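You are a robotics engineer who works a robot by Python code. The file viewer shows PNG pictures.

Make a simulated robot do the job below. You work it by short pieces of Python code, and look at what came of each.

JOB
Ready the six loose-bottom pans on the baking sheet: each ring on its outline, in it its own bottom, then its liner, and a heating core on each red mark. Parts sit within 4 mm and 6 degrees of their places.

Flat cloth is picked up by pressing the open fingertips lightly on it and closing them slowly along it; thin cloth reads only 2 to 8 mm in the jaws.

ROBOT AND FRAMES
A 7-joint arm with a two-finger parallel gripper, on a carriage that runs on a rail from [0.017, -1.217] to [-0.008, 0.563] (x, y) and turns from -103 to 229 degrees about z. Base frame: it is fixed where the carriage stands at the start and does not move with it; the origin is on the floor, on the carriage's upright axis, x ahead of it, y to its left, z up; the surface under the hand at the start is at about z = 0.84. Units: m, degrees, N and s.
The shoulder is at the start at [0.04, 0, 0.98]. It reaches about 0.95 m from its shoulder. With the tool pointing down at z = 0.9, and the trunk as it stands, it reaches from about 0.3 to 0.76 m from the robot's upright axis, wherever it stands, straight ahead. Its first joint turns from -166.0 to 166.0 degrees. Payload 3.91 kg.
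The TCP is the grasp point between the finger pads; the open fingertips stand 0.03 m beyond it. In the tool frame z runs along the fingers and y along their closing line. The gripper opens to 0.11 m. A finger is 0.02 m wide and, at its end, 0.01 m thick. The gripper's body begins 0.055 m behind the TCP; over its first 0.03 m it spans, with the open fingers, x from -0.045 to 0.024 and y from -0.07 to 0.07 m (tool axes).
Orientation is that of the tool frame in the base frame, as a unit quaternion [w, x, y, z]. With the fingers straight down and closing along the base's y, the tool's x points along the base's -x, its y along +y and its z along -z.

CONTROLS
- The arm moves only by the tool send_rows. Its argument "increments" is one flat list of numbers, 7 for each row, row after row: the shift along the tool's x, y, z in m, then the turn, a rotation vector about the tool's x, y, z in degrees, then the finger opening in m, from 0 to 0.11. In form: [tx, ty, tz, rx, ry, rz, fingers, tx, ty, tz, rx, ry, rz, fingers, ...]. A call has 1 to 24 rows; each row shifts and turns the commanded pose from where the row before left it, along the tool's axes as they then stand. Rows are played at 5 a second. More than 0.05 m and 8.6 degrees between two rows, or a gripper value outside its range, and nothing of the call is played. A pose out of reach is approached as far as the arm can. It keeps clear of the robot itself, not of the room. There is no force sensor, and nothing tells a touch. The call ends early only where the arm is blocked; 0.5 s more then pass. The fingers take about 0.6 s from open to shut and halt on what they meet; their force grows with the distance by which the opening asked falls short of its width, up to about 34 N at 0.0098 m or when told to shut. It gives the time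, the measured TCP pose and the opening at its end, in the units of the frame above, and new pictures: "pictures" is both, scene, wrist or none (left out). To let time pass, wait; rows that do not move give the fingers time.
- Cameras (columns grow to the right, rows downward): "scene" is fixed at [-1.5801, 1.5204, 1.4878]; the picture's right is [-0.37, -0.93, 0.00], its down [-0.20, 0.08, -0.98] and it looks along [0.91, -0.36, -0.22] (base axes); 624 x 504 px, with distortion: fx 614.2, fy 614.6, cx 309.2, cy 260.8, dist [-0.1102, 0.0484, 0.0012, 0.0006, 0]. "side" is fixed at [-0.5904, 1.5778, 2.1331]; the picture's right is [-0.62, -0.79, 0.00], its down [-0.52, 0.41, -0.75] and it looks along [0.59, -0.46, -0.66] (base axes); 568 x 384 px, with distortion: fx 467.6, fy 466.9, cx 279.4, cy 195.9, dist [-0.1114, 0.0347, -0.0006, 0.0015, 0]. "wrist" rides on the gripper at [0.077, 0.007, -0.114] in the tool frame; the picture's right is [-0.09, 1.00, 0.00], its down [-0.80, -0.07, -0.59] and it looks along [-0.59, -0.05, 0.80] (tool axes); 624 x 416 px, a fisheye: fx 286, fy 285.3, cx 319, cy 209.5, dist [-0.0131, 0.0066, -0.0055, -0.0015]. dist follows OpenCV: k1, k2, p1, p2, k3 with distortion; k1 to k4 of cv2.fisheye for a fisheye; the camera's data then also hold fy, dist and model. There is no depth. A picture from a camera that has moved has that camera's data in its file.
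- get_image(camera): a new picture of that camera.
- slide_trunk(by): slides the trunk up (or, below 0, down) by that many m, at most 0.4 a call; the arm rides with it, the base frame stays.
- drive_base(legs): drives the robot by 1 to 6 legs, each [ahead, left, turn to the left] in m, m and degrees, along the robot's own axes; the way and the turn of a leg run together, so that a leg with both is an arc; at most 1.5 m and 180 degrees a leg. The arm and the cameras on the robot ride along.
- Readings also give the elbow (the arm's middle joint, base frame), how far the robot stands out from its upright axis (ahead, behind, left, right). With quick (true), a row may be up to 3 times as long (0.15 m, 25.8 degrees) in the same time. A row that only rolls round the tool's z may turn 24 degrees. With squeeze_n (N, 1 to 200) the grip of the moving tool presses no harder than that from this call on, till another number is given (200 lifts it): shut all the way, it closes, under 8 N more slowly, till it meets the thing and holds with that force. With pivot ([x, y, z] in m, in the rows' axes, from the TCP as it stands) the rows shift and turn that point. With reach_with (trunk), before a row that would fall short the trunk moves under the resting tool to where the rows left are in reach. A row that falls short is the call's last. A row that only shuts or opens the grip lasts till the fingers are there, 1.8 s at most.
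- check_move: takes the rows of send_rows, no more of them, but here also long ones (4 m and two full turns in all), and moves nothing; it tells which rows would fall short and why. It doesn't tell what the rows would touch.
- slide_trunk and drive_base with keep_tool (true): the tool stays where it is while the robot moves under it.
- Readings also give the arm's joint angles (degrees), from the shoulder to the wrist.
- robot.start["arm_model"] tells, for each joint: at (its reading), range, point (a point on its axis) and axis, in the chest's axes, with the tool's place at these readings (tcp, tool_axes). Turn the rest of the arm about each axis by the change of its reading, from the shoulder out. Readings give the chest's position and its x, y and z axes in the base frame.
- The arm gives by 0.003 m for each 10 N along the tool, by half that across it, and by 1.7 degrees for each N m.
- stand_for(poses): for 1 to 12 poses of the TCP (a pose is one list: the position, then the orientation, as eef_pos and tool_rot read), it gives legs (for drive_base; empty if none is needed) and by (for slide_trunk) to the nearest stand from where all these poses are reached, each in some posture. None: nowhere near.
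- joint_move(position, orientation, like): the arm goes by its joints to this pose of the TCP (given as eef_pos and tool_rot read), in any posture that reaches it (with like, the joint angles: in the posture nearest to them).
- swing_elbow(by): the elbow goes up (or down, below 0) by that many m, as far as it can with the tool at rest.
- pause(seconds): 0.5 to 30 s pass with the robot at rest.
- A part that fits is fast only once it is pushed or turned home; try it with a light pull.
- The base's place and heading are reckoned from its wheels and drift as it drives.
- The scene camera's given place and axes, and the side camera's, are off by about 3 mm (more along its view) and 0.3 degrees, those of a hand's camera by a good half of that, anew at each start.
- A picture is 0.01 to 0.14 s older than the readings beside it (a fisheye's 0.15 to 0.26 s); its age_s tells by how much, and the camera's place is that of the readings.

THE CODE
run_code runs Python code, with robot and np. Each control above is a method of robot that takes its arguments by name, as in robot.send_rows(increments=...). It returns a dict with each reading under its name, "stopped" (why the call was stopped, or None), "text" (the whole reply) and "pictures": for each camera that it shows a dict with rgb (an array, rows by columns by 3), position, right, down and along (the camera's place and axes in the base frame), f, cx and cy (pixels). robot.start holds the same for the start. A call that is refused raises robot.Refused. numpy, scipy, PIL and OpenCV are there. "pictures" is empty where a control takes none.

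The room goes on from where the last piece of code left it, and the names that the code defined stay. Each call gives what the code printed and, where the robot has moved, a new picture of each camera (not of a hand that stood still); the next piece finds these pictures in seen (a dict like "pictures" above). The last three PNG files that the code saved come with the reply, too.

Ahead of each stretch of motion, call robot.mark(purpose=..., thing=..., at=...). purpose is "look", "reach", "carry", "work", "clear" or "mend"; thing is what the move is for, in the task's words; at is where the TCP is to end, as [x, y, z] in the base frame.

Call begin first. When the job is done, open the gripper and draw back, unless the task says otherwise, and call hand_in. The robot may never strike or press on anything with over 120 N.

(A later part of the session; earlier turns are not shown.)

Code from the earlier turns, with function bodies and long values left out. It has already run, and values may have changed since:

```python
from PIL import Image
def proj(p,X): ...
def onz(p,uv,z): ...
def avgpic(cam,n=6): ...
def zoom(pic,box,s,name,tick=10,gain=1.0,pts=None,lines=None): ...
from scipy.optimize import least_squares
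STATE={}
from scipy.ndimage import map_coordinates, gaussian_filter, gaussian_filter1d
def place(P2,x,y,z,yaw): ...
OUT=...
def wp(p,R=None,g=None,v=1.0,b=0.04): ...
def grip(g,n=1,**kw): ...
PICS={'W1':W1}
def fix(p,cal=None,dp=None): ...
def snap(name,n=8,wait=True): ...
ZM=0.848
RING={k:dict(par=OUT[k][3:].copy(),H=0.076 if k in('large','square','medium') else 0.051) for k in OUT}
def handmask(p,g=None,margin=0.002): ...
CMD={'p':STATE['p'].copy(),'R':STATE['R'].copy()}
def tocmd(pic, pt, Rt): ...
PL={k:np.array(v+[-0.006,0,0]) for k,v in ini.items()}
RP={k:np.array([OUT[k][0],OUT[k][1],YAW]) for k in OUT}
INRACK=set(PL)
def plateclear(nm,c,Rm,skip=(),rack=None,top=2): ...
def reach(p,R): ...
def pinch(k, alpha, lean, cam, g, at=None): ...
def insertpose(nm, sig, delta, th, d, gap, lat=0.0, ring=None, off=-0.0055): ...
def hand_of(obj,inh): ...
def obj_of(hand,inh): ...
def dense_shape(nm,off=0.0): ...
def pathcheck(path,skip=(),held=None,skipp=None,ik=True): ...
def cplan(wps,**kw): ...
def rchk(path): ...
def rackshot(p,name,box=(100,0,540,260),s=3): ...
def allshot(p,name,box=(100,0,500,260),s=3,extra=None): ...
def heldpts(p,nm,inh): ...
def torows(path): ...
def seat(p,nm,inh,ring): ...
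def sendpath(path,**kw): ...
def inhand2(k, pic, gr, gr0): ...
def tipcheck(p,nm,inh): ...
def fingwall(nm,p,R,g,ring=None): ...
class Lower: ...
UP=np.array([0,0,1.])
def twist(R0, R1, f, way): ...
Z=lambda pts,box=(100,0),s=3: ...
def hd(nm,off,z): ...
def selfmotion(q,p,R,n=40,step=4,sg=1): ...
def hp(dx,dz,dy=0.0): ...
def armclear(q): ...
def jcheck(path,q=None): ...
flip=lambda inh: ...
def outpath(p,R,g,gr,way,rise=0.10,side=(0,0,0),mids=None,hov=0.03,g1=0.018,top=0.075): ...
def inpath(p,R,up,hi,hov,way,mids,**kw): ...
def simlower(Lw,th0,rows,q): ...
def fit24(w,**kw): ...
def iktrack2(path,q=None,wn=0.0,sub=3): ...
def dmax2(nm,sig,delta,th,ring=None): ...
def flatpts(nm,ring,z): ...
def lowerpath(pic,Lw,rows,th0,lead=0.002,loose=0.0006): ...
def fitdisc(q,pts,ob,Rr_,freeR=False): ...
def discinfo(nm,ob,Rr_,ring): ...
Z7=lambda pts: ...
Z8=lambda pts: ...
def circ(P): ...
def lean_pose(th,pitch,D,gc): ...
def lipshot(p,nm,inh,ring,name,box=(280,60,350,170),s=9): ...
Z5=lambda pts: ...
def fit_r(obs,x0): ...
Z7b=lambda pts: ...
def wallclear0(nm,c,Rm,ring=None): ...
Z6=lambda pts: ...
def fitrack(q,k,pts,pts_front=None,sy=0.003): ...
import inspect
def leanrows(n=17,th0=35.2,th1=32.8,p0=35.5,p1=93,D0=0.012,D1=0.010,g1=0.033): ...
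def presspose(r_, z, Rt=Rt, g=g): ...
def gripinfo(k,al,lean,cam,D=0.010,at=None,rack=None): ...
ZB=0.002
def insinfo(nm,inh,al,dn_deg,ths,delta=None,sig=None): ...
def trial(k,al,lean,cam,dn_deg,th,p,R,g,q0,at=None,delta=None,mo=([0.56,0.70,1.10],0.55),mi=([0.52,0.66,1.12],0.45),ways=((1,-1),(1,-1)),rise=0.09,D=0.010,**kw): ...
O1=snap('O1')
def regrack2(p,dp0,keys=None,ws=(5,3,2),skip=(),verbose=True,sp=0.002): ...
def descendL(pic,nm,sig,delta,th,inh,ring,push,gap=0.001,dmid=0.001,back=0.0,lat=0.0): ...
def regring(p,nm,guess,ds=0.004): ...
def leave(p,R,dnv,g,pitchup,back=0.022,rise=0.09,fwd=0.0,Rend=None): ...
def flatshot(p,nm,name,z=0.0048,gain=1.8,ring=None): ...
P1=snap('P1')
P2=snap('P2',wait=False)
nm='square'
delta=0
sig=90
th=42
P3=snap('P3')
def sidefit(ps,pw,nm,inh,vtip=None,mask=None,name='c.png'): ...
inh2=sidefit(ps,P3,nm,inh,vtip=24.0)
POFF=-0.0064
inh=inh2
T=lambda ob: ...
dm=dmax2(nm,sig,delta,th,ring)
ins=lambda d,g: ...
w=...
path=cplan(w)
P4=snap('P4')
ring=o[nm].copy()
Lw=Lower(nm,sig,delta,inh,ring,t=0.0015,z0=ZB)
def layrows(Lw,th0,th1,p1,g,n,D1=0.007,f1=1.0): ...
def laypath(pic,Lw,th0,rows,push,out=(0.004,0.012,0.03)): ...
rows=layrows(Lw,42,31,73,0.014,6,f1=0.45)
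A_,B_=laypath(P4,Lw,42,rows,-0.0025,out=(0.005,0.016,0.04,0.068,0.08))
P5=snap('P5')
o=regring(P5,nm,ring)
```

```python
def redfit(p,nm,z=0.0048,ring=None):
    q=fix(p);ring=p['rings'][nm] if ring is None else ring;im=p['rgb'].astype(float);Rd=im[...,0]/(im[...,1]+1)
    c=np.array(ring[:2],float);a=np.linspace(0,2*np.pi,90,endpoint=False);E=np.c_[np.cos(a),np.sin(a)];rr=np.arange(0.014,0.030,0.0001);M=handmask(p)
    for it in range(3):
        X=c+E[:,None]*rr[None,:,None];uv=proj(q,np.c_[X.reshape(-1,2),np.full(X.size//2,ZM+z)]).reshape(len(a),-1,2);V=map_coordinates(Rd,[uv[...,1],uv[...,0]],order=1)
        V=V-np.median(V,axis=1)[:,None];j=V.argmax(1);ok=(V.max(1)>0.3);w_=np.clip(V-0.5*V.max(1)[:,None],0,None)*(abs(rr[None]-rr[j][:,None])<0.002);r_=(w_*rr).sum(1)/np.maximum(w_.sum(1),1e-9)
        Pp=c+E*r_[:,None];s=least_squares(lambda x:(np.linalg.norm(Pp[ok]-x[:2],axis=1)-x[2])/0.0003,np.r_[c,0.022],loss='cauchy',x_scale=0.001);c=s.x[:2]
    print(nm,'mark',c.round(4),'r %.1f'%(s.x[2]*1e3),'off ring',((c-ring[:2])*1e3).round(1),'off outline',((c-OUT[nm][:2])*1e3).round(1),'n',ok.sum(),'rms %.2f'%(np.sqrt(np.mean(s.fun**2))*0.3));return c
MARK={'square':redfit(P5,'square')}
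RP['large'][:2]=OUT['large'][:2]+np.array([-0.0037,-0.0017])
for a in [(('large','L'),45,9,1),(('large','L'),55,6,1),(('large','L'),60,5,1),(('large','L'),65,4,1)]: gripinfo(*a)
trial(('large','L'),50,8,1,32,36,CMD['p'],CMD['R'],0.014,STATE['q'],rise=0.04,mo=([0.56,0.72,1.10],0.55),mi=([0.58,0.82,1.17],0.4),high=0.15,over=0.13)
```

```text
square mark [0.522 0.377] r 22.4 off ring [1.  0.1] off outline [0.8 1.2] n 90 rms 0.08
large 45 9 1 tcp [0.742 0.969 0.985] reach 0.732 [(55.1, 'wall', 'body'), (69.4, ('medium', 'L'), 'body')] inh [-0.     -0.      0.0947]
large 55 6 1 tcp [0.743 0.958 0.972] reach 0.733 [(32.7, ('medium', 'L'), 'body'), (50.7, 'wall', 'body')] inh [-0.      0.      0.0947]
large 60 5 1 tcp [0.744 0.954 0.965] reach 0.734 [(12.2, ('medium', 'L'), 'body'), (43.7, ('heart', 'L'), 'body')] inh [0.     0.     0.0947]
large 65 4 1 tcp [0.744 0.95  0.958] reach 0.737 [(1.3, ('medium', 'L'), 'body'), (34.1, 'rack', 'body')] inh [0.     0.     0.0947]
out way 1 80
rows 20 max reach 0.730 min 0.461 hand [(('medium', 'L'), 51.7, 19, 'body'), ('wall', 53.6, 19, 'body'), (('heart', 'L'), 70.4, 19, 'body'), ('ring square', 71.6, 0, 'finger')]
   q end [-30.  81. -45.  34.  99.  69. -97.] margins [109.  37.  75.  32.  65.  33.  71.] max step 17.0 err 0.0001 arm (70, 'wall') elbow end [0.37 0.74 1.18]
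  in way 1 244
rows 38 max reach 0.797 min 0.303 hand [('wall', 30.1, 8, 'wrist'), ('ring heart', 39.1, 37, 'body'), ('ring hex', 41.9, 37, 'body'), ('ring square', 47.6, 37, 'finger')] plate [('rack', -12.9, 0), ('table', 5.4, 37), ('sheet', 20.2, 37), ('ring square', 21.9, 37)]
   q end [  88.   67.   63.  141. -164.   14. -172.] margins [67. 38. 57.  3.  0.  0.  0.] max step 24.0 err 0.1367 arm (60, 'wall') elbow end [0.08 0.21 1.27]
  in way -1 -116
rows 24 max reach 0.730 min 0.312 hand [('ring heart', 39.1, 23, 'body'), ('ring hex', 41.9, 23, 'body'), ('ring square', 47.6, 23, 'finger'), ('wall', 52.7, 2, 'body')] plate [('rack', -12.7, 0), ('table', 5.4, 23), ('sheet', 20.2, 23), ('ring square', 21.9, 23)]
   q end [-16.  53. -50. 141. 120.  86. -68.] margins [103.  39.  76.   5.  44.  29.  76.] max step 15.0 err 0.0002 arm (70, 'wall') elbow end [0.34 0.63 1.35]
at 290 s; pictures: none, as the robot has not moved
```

```python
k=('large','L');aL=52;PL[k][0]=0.7418;PL[k][4]=0.012;gr=pinch(k,aL,7,1,0.010);gr0=pinch(k,aL,0,1,0.010)
p,R=CMD['p'].copy(),CMD['R'].copy();hv=np.array([-0.002,-0.012,0.022])
w=[wp(p+[0,0.06,0.05],twist(R,gr[1],0.12,1)[0],0.014,b=0.06),wp([0.57,0.72,1.10],twist(R,gr[1],0.65,1)[0],0.018,b=0.1),wp(gr[0]+[-0.02,-0.04,0.07],gr[1],0.018,b=0.04),wp(gr[0]+hv,gr[1],0.018,v=0.6)]
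path=fit24(w);pathcheck(path);jcheck(path,STATE['q']);print(rchk(path))
robot.mark(purpose='reach',thing='large liner',at=list(gr[0]))
r=sendpath(path)
Q1=snap('Q1');regrack2(Q1,[-0.002,0.001,-0.002,0,0,0],ws=(6,4,2));rackshot(Q1,'a.png')
```

```text
rows 19 max reach 0.722 min 0.460 hand [(('large', 'L'), 15.2, 18, 'finger'), (('medium', 'L'), 54.4, 18, 'body'), ('wall', 57.2, 18, 'body'), ('ring square', 64.9, 0, 'finger')]
   q end [ -31.   77.  -43.   40.   99.   71. -101.] margins [115.  41.  75.  32.  65.  35.  62.] max step 13.0 err 0.0002 arm (72, 'wall') elbow end [0.37 0.74 1.2 ]
every row is in reach
rows 19 t 294.8 p [0.7365 0.9496 1.0008] err mm [-2.1  0.6  2.9] deg [-0.13 -0.08 -0.01] open 0.0184 q [-30.8, 76.1, -41.7, 41.0, 97.7, 70.5, -101.5]
regrack [-5.49 -2.92 -1.31 -0.04  0.1  -0.2 ] [('large', 47), ('small', 39)] med 0.47
at 295 s; pictures: scene, wrist, side, a.png
```

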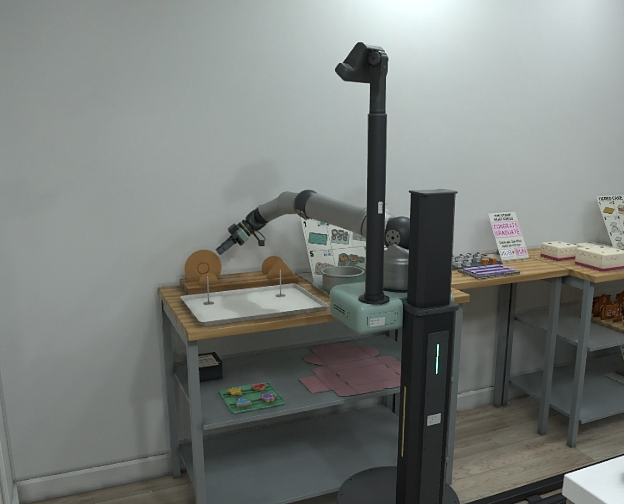

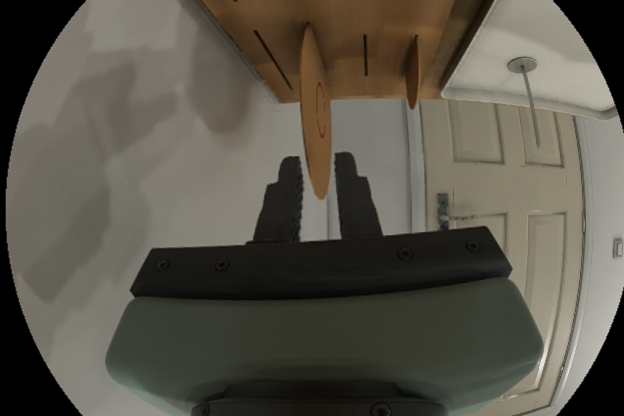

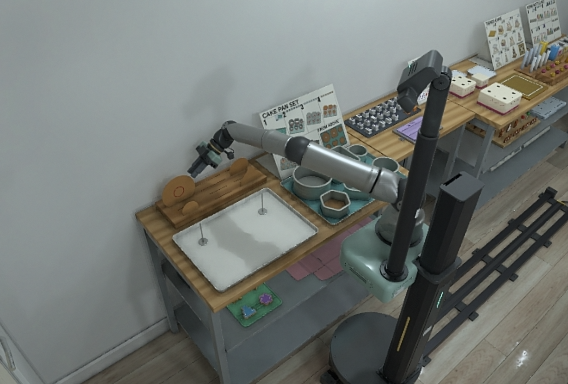

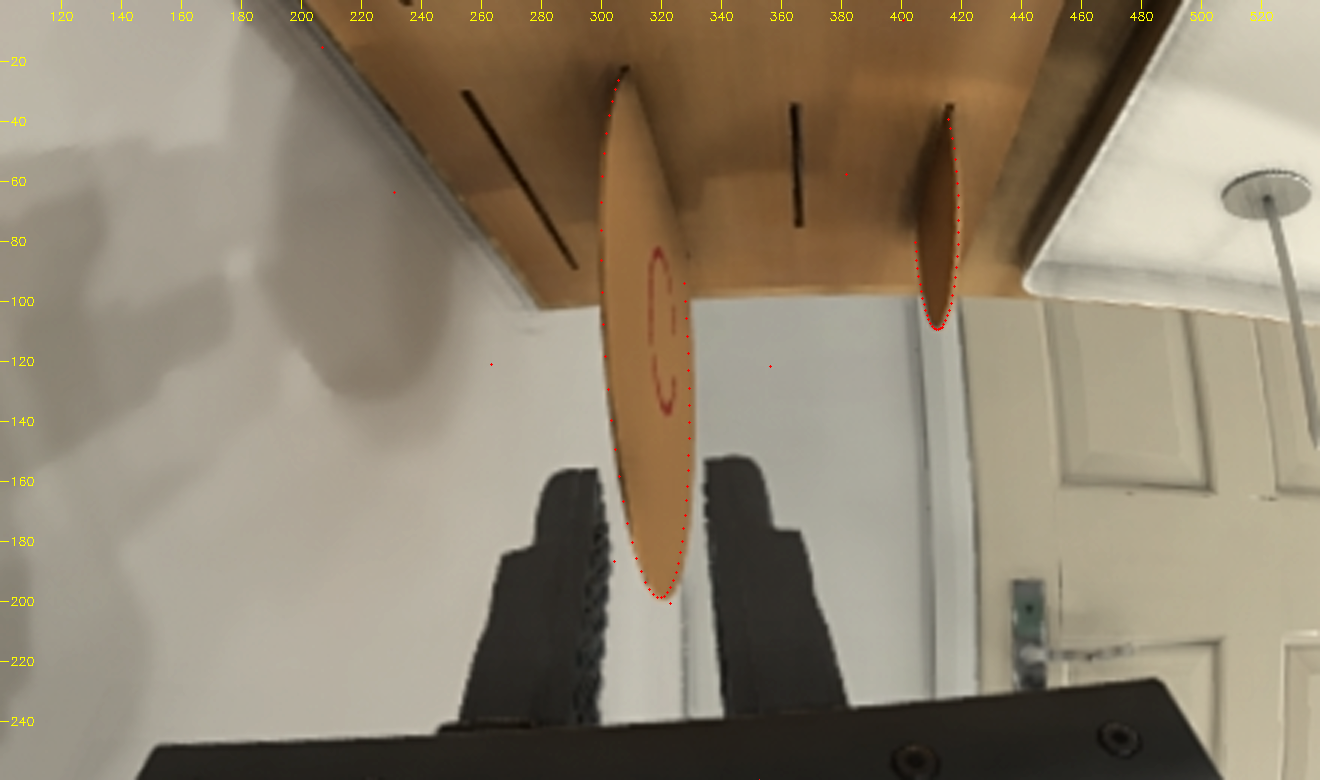

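```python
Zq=lambda L:np.array(Z(L,(100,0),3))
names=['LBn','SBn','SBf','LLn','SLn']
fP1=Zq([(752,424),(957,459),(942,545),(857,424),(1055,463)]);fP2=Zq([(740,480),(948,514),(931,592),(847,481),(1047,519)]);fQ1=Zq([(466,91),(795,103),(799,227),(626,66),(950,103)])
for p_,f_ in((P1,fP1),(P2,fP2),(Q1,fQ1)):
    print(np.array([onz(fix(p_),u_,0.871) for u_ in f_]).reshape(-1,3)[:,:2].round(4).tolist())
print('LB far',onz(fix(Q1),Zq([(576,269)])[0],0.871), 'LL far',onz(fix(Q1),Zq([(690,258)])[0],0.871))
print('O1',np.array([onz(fix(O1),u_,0.871) for u_ in Zq([(460,513),(678,517),(689,596),(779,508)])]).reshape(-1,3)[:,:2].round(4).tolist())
q=fix(Q1);print(q['t'],gr[0],tocmd(Q1,*gr)[0]-CMD['p'])
print('core',onz(q,Zq([(1267,195)])[0],0.845),onz(fix(P2),Zq([(1257,562)])[0],0.845),onz(fix(P1),Zq([(1265,515)])[0],0.845),onz(fix(O1),Zq([(1037,517)])[0],0.845))
```

```text
[[0.7815, 0.9784], [0.7027, 0.9964], [0.7001, 1.065], [0.7425, 0.9768], [0.6632, 0.995]]
[[0.782, 0.9774], [0.7035, 0.9951], [0.7006, 1.0625], [0.7433, 0.9757], [0.664, 0.9944]]
[[0.7799, 0.9756], [0.7014, 0.9944], [0.6996, 1.0638], [0.7405, 0.9747], [0.6622, 0.9933]]
LB far [0.7773 1.086  0.871 ] LL far [0.7367 1.084  0.871 ]
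O1 [[0.7804, 0.9756], [0.7008, 0.9928], [0.6987, 1.0621], [0.6626, 0.9917]]
[0.7306 0.9482 0.9977] [0.7406 0.961  0.9759] [ 0.01    0.0128 -0.0218]
core [0.5219 1.0598 0.845 ] [0.5272 1.0612 0.845 ] [0.5285 1.0598 0.845 ] [0.5268 1.0568 0.845 ]
at 295 s; pictures: none, as the robot has not moved
```

```python
for lean in (7,8,9):
    gr=pinch(k,aL,lean,1,0.0095);gr0=pinch(k,aL,0,1,0.0095);pc,Rc=tocmd(Q1,*gr);pc=pc+[-0.001,0,0];print(lean,reach(pc,Rc))
    if reach(pc,Rc)<=0.7335: break
path=cplan([wp(pc,Rc,0.018,v=0.4)]);t_=rchk(path);print(t_)
if 'every row is in reach' in t_:
    r=sendpath(path);grip(0.0)
    Q2=snap('Q2',wait=False);regrack2(Q2,Q1['dp'],ws=(5,3,2));
    inh=inhand2(k,Q2,gr,gr0);print(inh[0],tipcheck(Q2,'large',inh));rackshot(Q2,'a.png')
```

```text
7 0.7350597751506921
8 0.7314045930591735
every row is in reach
rows 2 t 296.1 p [0.7465 0.9631 0.9787] err mm [-0.2  1.5  1.6] deg [ 0.18  0.2  -0.1 ] open 0.0184 q [-28.7, 81.0, -40.9, 32.4, 97.5, 68.1, -98.0]
grip 0.0 -> 0.0014 t 296.6 p [0.7443 0.9643 0.9769] None
regrack [-3.66 -2.98 -1.29 -0.04  0.06 -0.32] [('small', 39)] med 0.29
grip offset mm [ 0.  -0.5 -0.5] spin -0.20
[-0.0005  0.      0.0952] [308.7145  34.9219]
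at 297 s; pictures: scene, wrist, side, a.png
```

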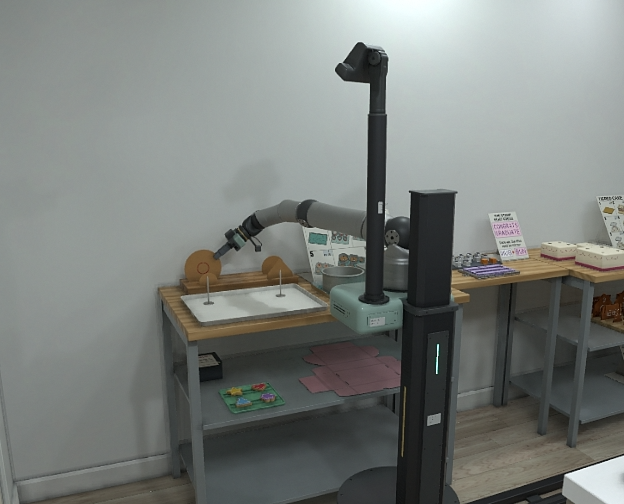

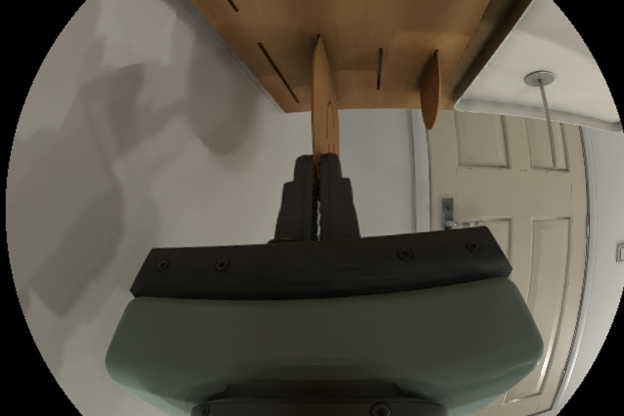

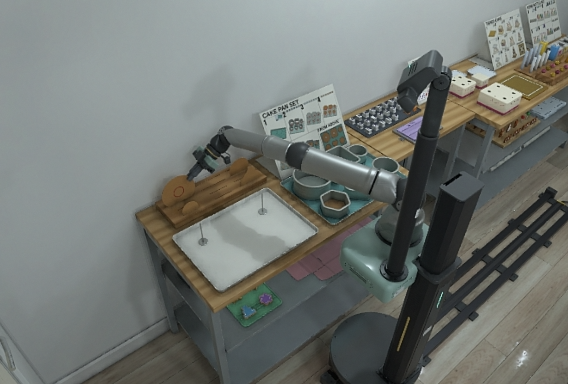

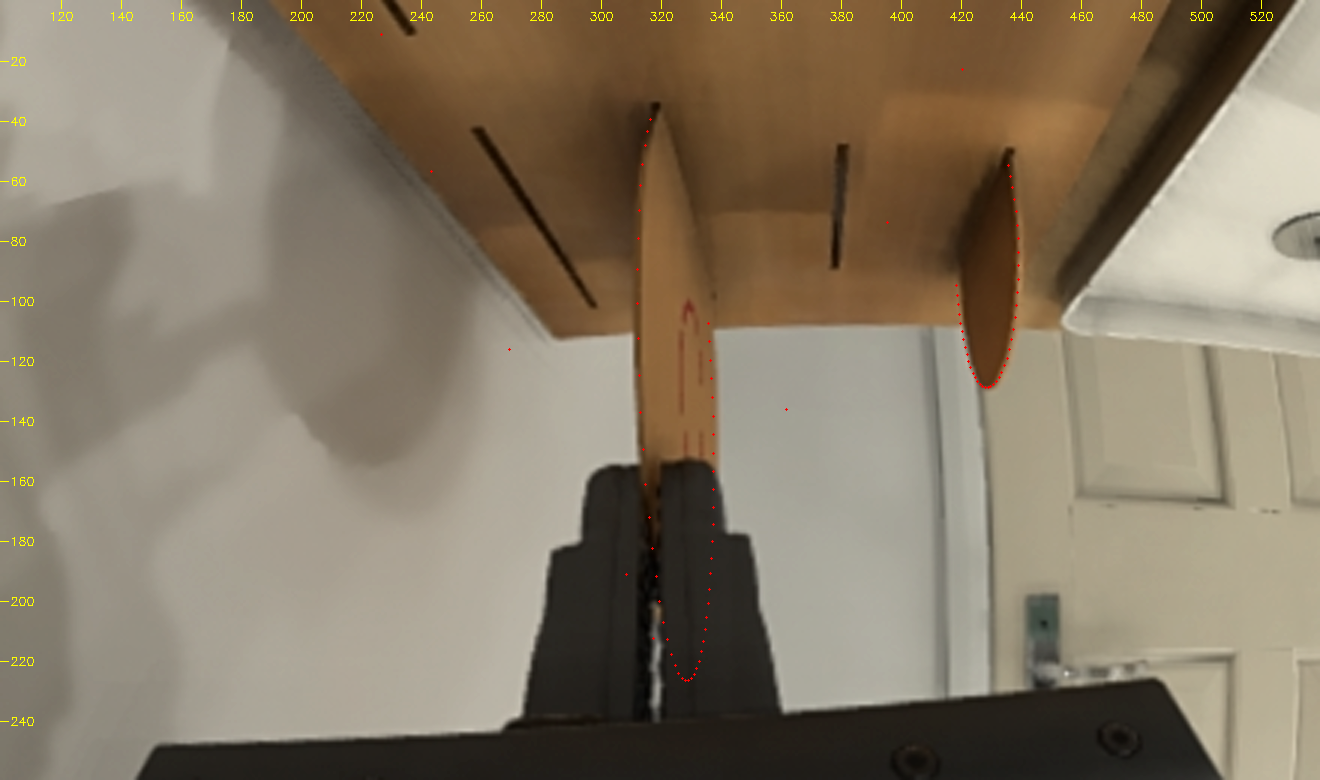

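```python
nm='large';delta=-aL;sig=35+aL;th=37;INRACK.discard(k)
hi=hand_of(insertpose(nm,sig,delta,th,0.002,ZB,off=POFF),inh);hov=RING[nm]['H']+0.004
path=fit24(inpath(CMD['p'],CMD['R'],np.array([-0.02,0,1]),hi,hov,-1,[([0.58,0.80,1.15],0.4)],high=0.11,over=0.13,back=(-0.015,0,0)))
pathcheck(path,held=(nm,inh));qe=jcheck(path,STATE['q']);t_=rchk(path);print(t_)
cl=[plateclear(nm,*obj_of((w_['p'],w_['R']),inh),top=1)[0] for w_ in path];print(cl)
if 'every row is in reach' in t_ and min(c[0] for c in cl[3:-1])>15:
    robot.mark(purpose='carry',thing='large liner',at=list(hi[0]))
    r=sendpath(path)
    Q3=snap('Q3');o=regring(Q3,nm,RP[nm]);print('tip',tipcheck(Q3,nm,inh),'open',STATE['open']);seat(Q3,nm,inh,o[nm])
    allshot(Q3,'a.png',extra=heldpts(Q3,nm,inh),box=(150,0,500,260))
    pts=proj(fix(Q3),heldpts(Q3,nm,inh));Image.fromarray(np.hstack([zoom(Q3,(290,15,335,165),6,None,gain=1.5,pts=pts),zoom(Q3,(290,15,335,165),6,None,gain=1.5)])).save('b.png')
    ps=avgpic('side',8);PICS['Q3s']=ps;sidefit(ps,Q3,nm,inh)
```

```text
rows 21 max reach 0.732 min 0.324 hand [('wall', 50.4, 0, 'body'), (('medium', 'L'), 58.1, 0, 'body'), (('heart', 'L'), 78.4, 0, 'body'), ('ring large', 83.8, 20, 'finger')] plate [('rack', -10.9, 0), ('ring large', 15.2, 20), ('table', 22.1, 0), ('ring square', 58.0, 20)]
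   q end [-21.  38. -59. 140. 105.  78. -60.] margins [109.  38.  80.   7.  59.  37.  74.] max step 13.0 err 0.0002 arm (67, 'wall') elbow end [0.27 0.63 1.43]
every row is in reach
[(-26.6, 'rack'), (-10.9, 'rack'), (13.3, 'rack'), (50.7, 'rack'), (77.1, ('small', 'L')), (71.2, ('small', 'L')), (77.7, ('small', 'L')), (95.9, ('small', 'L')), (122.8, ('small', 'L')), (107.1, 'corea'), (89.7, 'corea'), (75.7, 'corea'), (65.5, 'corea'), (60.7, 'corea'), (64.4, 'corea'), (77.2, 'card'), (81.8, 'card'), (86.7, 'ring large'), (66.1, 'ring large'), (48.4, 'ring large'), (23.4, 'ring large'), (15.2, 'ring large')]
rows 21 t 301.3 p [0.4443 0.4954 1.0247] err mm [-0.3 -1.9 -0.6] deg [ 0.08 -0.1   0.2 ] open 0.0002 q [-22.0, 38.8, -60.2, 140.1, 105.6, 78.7, -60.2]
[(97, [-3.8, -2.1]), (97, [-3.8, -2.1]), (97, [-3.8, -2.1]), (97, [-3.8, -2.1]), (97, [-3.8, -2.1])]
cam [-1.6  -1.56 -2.04 -0.11  0.17 -0.15] outline pts 53 large [-3.8 -2.1] yaw 0.0
tip [308.7145  34.9219] open 0.0002
tilt 37.1 d 0.5 lat 0.3 gap 78.8 wall,low (None, 16.5)
spin -0.27 dx,dz mm [-0.7 -5.3] px [-0.47 -2.61] size mm 0.1 n 105 med 0.39
at 302 s; pictures: scene, wrist, side, a.png, b.png, c.png
```

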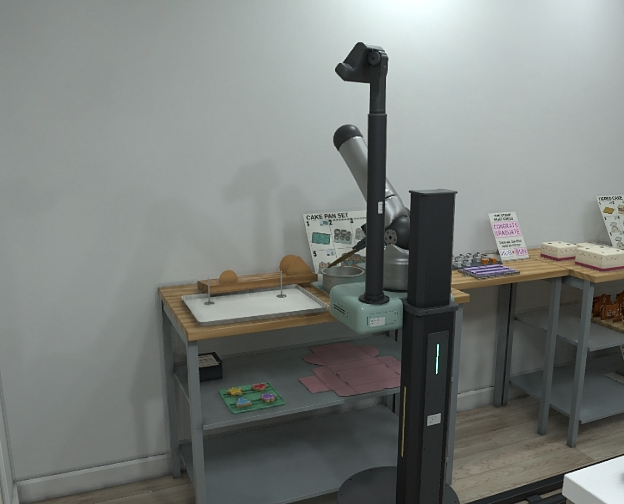

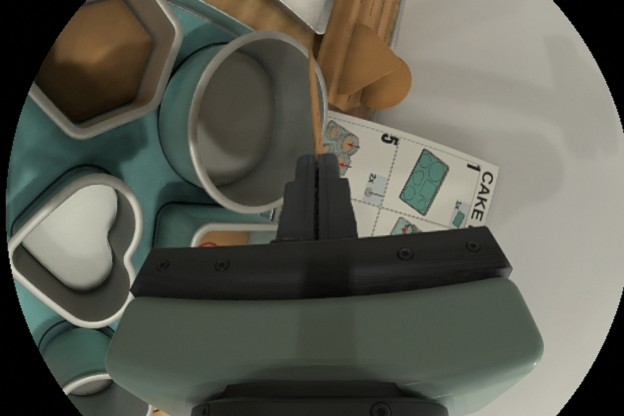

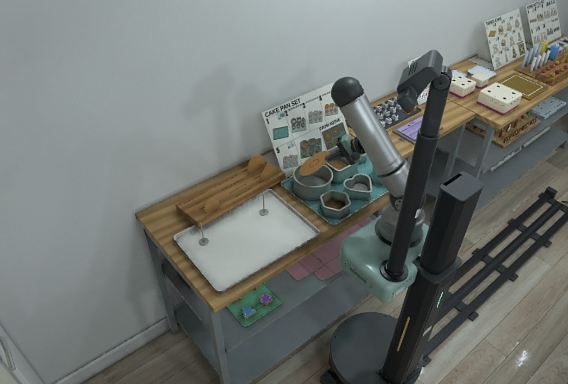

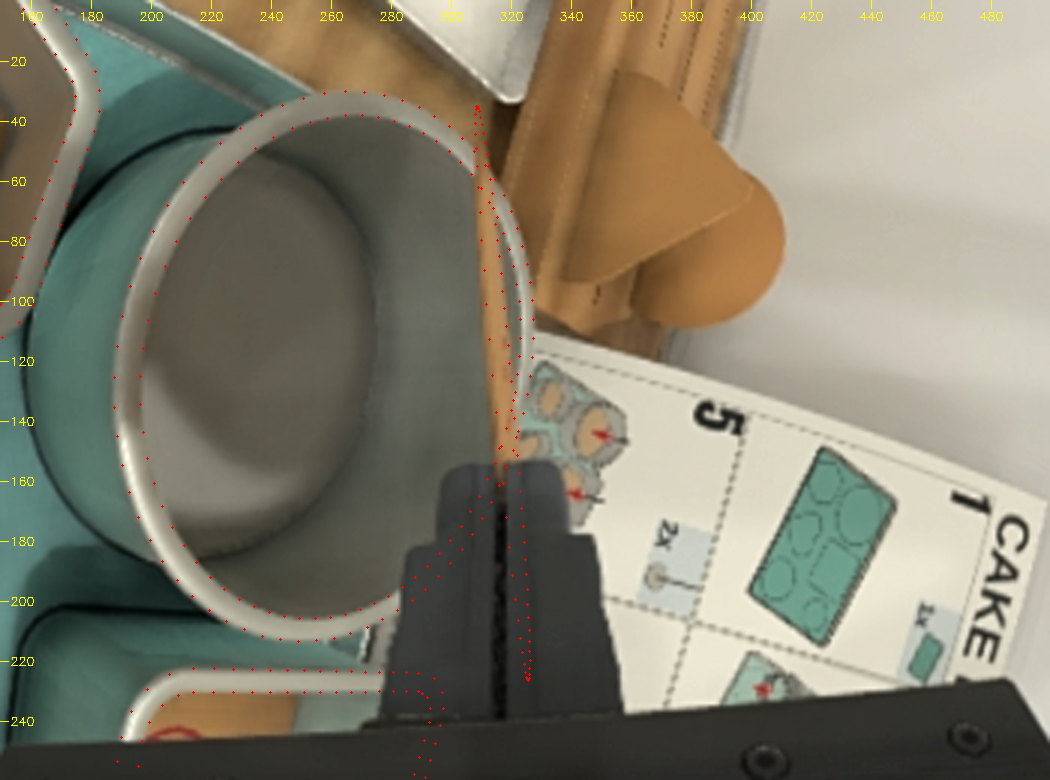

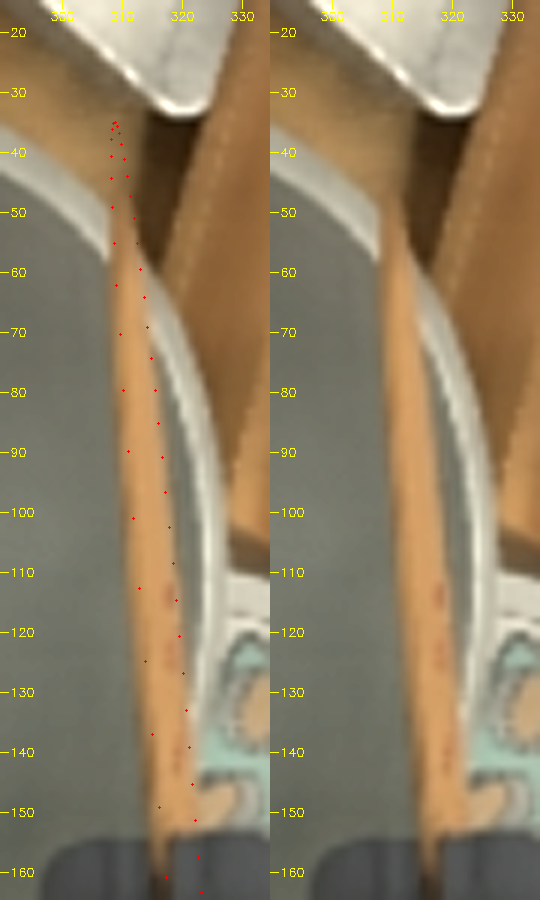

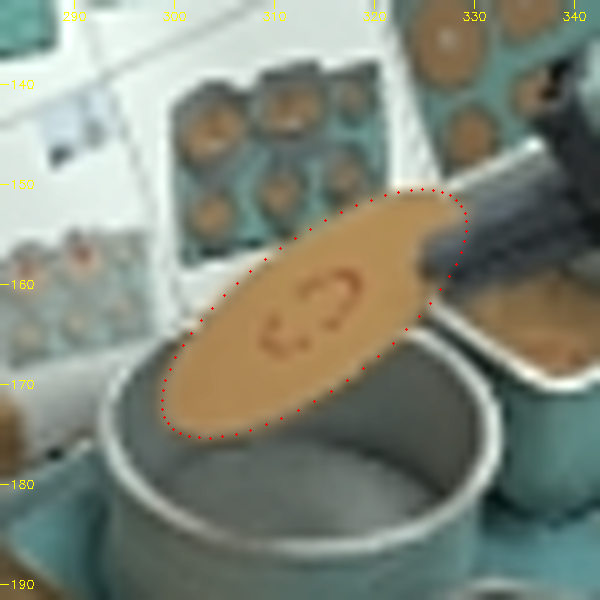

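```python
pb=PICS['P3s'];bx=(130,130,340,310)
Image.fromarray(np.hstack([zoom(pb,bx,4,None,tick=20,gain=1.3),zoom(ps,bx,4,None,tick=20,gain=1.3)])).save('a.png')
pc_=avgpic('scene',8);PICS['Q3c']=pc_;p0=robot.start['pictures']['scene'];bx=(150,225,350,345)
Image.fromarray(np.vstack([zoom(p0,bx,6,None,tick=20,gain=1.3),zoom(pc_,bx,6,None,tick=20,gain=1.3)])).save('b.png')
zoom(Q3,(270,0,430,130),7,'c.png',gain=1.4)
print([ (n,p_['position'].round(2)) for n,p_ in PICS.items() if p_['rgb'].shape[1]!=624 or p_['rgb'].shape[0]!=416])
```

```text
[('P3s', array([-0.59,  1.58,  2.13])), ('Q3s', array([-0.59,  1.58,  2.13])), ('Q3c', array([-1.58,  1.52,  1.49]))]
at 302 s; pictures: a.png, b.png, c.png
```

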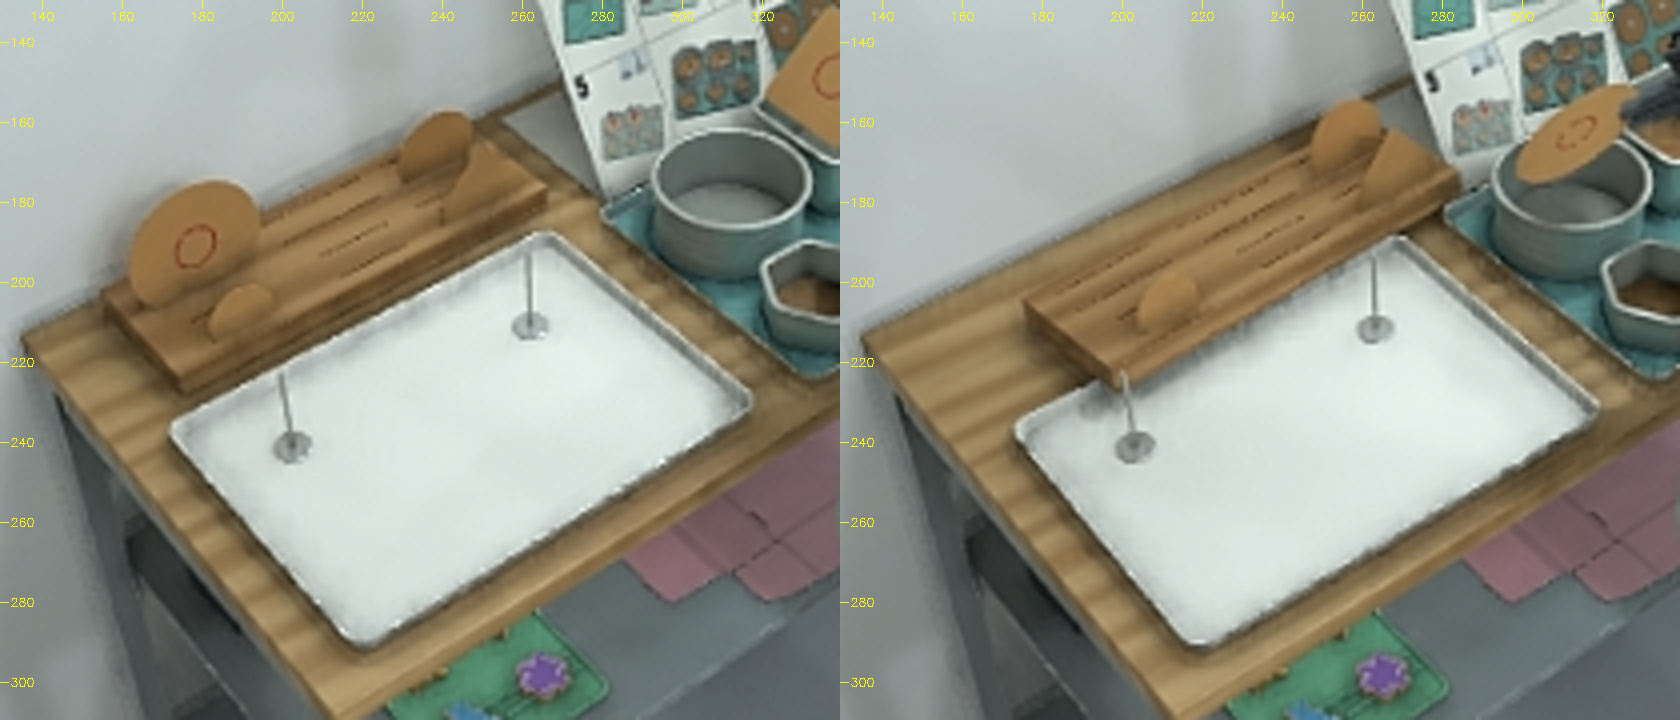

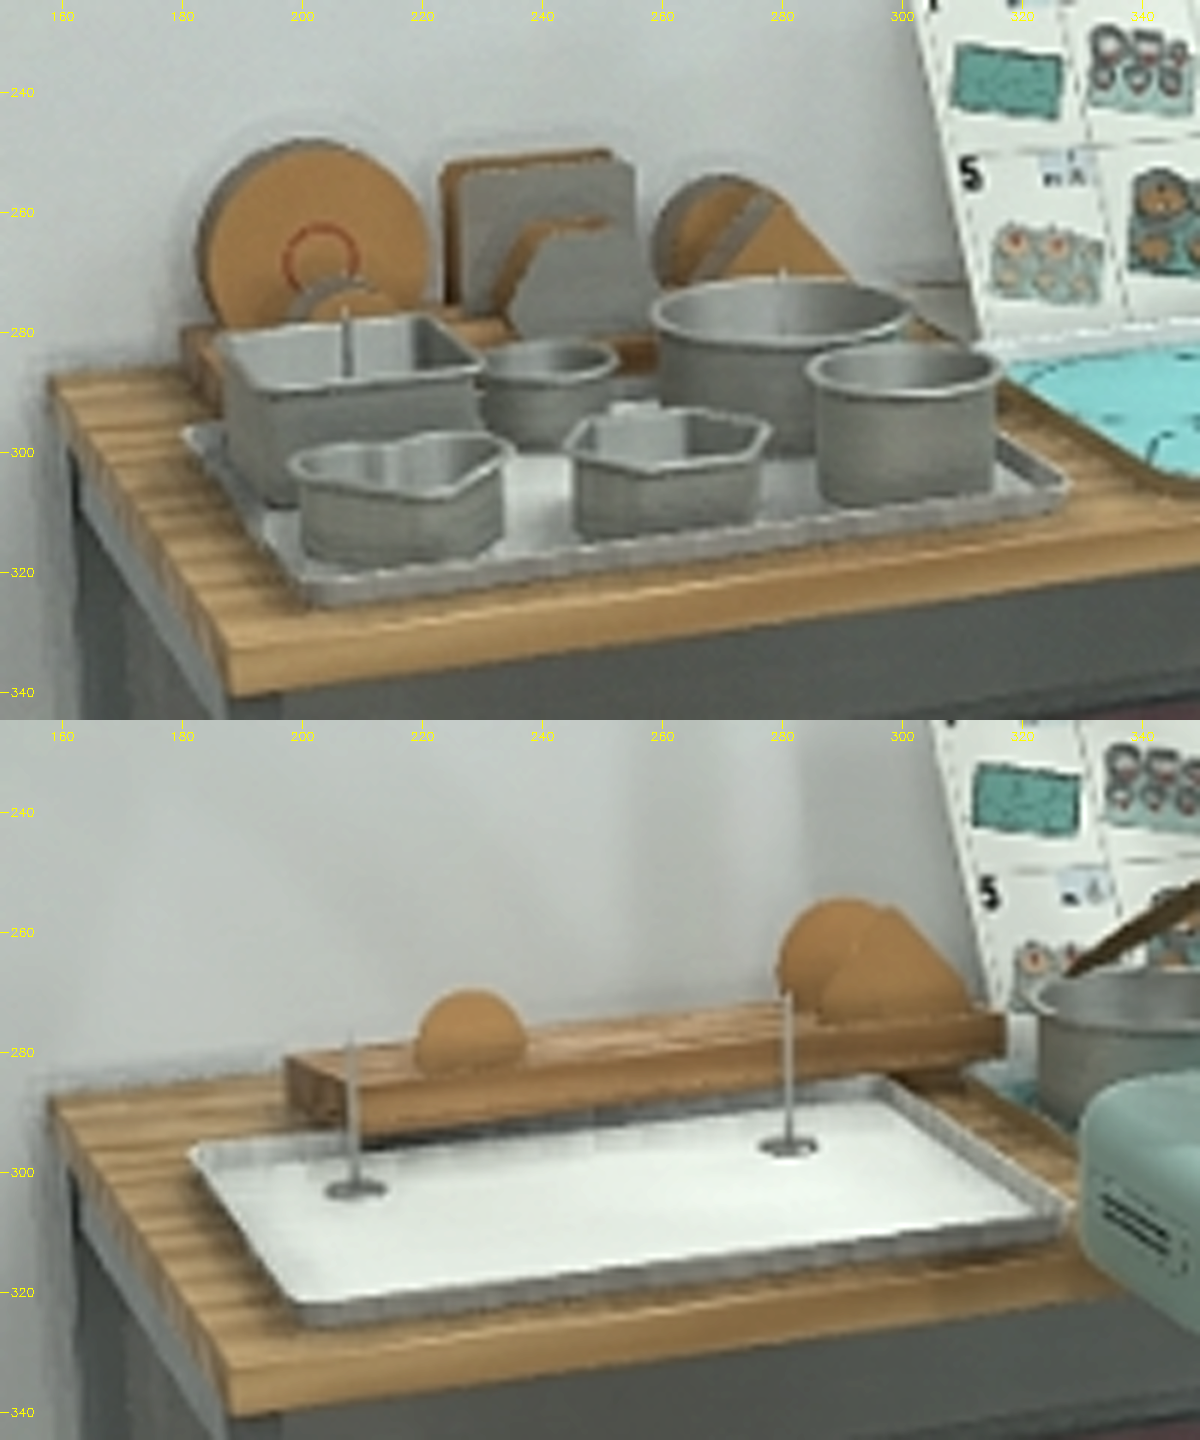

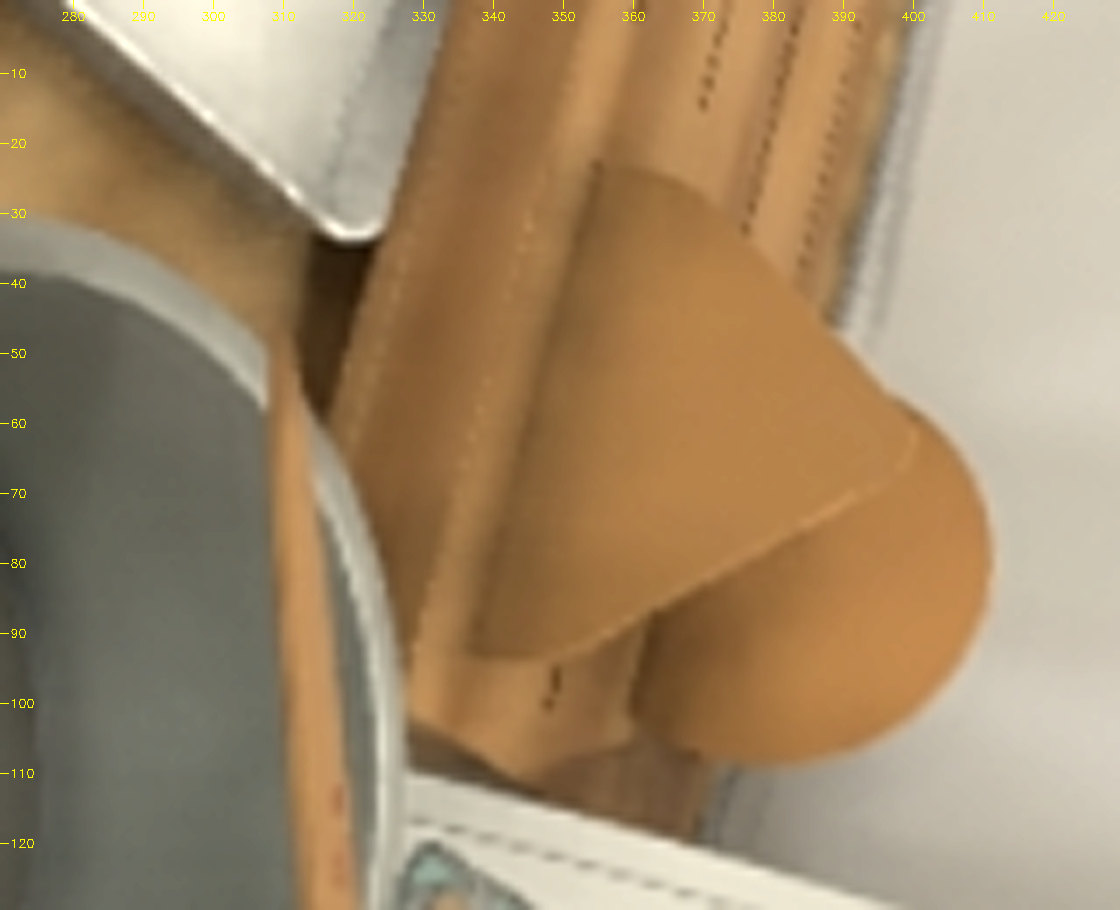

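```python
def sidecal(ps,nm,ring):
    G=ps['rgb'].astype(float).mean(2);P2=dense_shape(nm,-0.0008)[::20];X=place(P2,*ring[:2],ZM+RING[nm]['H']+0.0008,ring[2]);u0=proj(ps,X);best_=[]
    for du in np.arange(-3,2,0.1):
        for dv in np.arange(-4,1,0.1):
            v=map_coordinates(G,[u0[:,1]+dv,u0[:,0]+du],order=1);best_.append((np.minimum(v,np.percentile(v,90)).mean(),du,dv))
    return np.round(max(best_)[1:],2)
print('large',sidecal(ps,'large',o['large']),'hex',sidecal(ps,'hex',RP['hex']),'heart',sidecal(ps,'heart',RP['heart']),'P3s large',sidecal(pb,'large',o['large']),'N3?',)
off=sidecal(ps,'large',o['large']);q=fix(Q3)
def fingerpts(q,g):
    L=[[x,s*(g/2+t),z] for x in(-0.01,0.01) for s in(1,) for t in(0,0.01) for z in np.linspace(0.0,0.03,6)]+[[x,g/2+t,0.03] for x in np.linspace(-0.01,0.01,5) for t in (0,0.01)];return q['t']+np.array(L)@q['R'].T
bx=(290,140,345,195)
uv=proj(ps,np.vstack([heldpts(Q3,nm,inh)[::2],fingerpts(q,0.0015),place(dense_shape(nm,-0.0008)[::40],*o[nm][:2],ZM+RING[nm]['H']+0.0008,0)]))+off
zoom(ps,bx,16,'a.png',gain=1.3,pts=uv)
im=Q3['rgb'].astype(float);ratio=np.clip((im[...,0]/(im[...,1]+1)-1.1)*600,0,255).astype(np.uint8)
Image.fromarray(np.hstack([zoom(np.dstack([ratio]*3),(295,20,325,70),16,None,tick=5),zoom(Q3,(295,20,325,70),16,None,tick=5,gain=2.0)])).save('b.png')
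```

```text
large [-0.1 -1.6] hex [ 0.1 -1.5] heart [ 0.3 -1.5] P3s large [-0.1 -1.7] N3?
at 302 s; pictures: a.png, b.png
```

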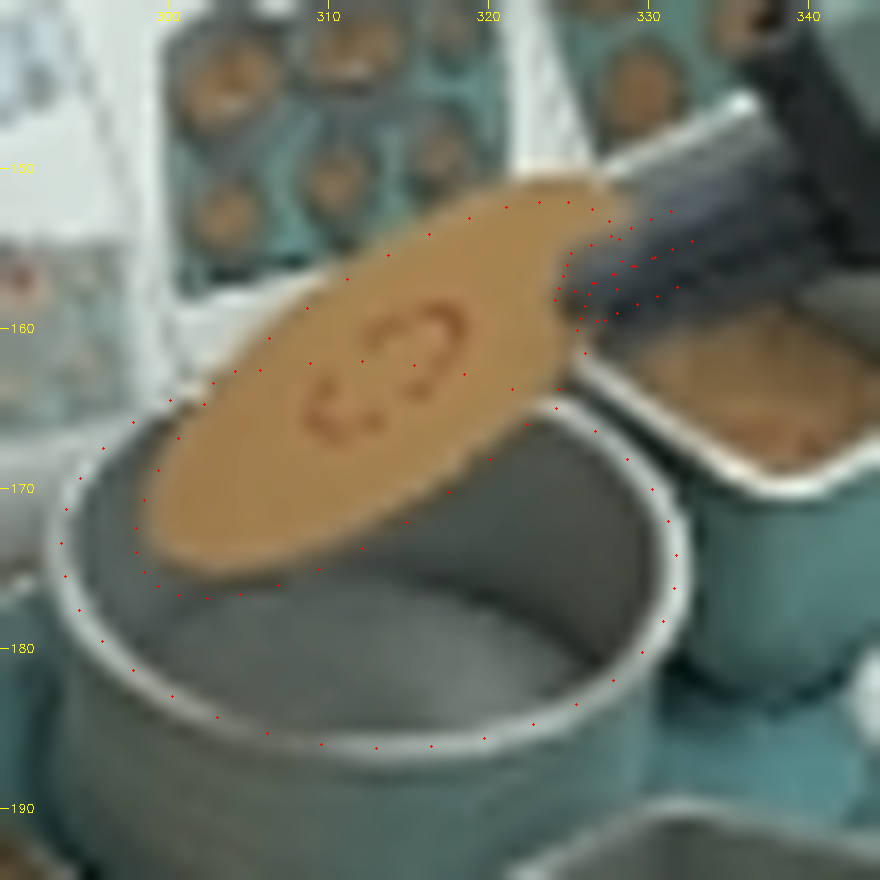

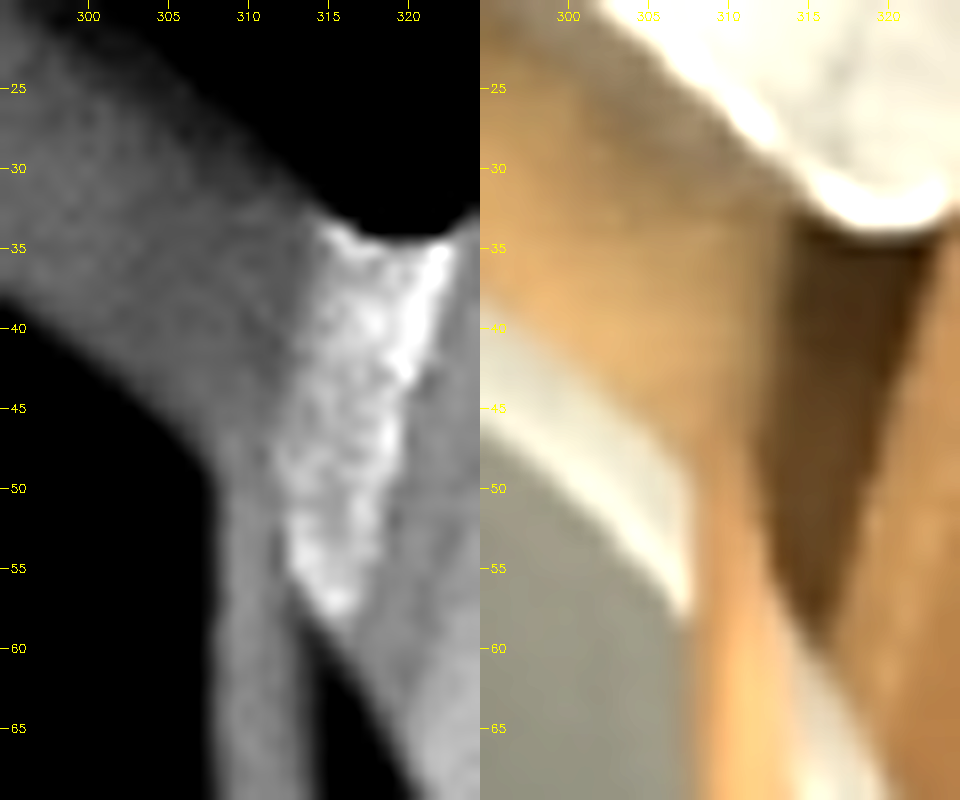

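```python
src=inspect.getsource(sidefit).replace("def sidefit(ps,pw,nm,inh,vtip=None,mask=None,name='c.png'):","def sidefit(ps,pw,nm,inh,vtip=None,name='c.png',off=(-0.1,-1.6),sd=0.006,so=0.15,sspin=0.02):").replace("x[:3]/[0.02,0.002,0.002],(x[3:5]-[-1.1,-2.2])/0.6","x[:3]/[sspin,sd,sd],(x[3:5]-np.array(off))/so").replace("x=np.array([0,0,0,-1.1,-2.2,0.0])","x=np.array([0,0,0,off[0],off[1],0.0])").replace("loss='soft_l1'","loss='linear'")
exec(src)
i1=sidefit(ps,Q3,nm,inh,sspin=1e-4);print(i1[0],tipcheck(Q3,nm,i1))
i2=sidefit(ps,Q3,nm,inh,vtip=46.2,sspin=1e-4);print(i2[0],tipcheck(Q3,nm,i2));seat(Q3,nm,i2,o[nm])
pts=proj(fix(Q3),heldpts(Q3,nm,i2));Image.fromarray(np.hstack([zoom(Q3,(290,15,335,165),6,None,gain=1.5,pts=pts),zoom(Q3,(290,15,335,165),6,None,gain=1.5)])).save('b.png')
uv=proj(pc_,heldpts(Q3,nm,i2));print(uv.min(0),uv.max(0));zoom(pc_,(315,240,375,290),14,'a.png',gain=1.4,pts=np.vstack([uv,proj(pc_,place(dense_shape(nm,-0.0008)[::40],*o[nm][:2],ZM+RING[nm]['H']+0.0008,0))]))
```

```text
spin -0.00 dx,dz mm [-9.7 -1.4] px [-0.15 -1.68] size mm 0.5 n 106 med 0.4
[-0.0102  0.      0.0938] [310.0218  47.9159]
spin -0.00 dx,dz mm [-8.5 -2. ] px [-0.2  -1.81] size mm 0.5 n 106 med 0.39
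[-0.0089  0.      0.0932] [309.822   46.2516]
tilt 37.1 d -1.1 lat -8.1 gap 80.0 wall,low (None, 17.0)
[328.1201 251.1423] [360.9314 271.4272]
at 302 s; pictures: c.png, b.png, a.png
```

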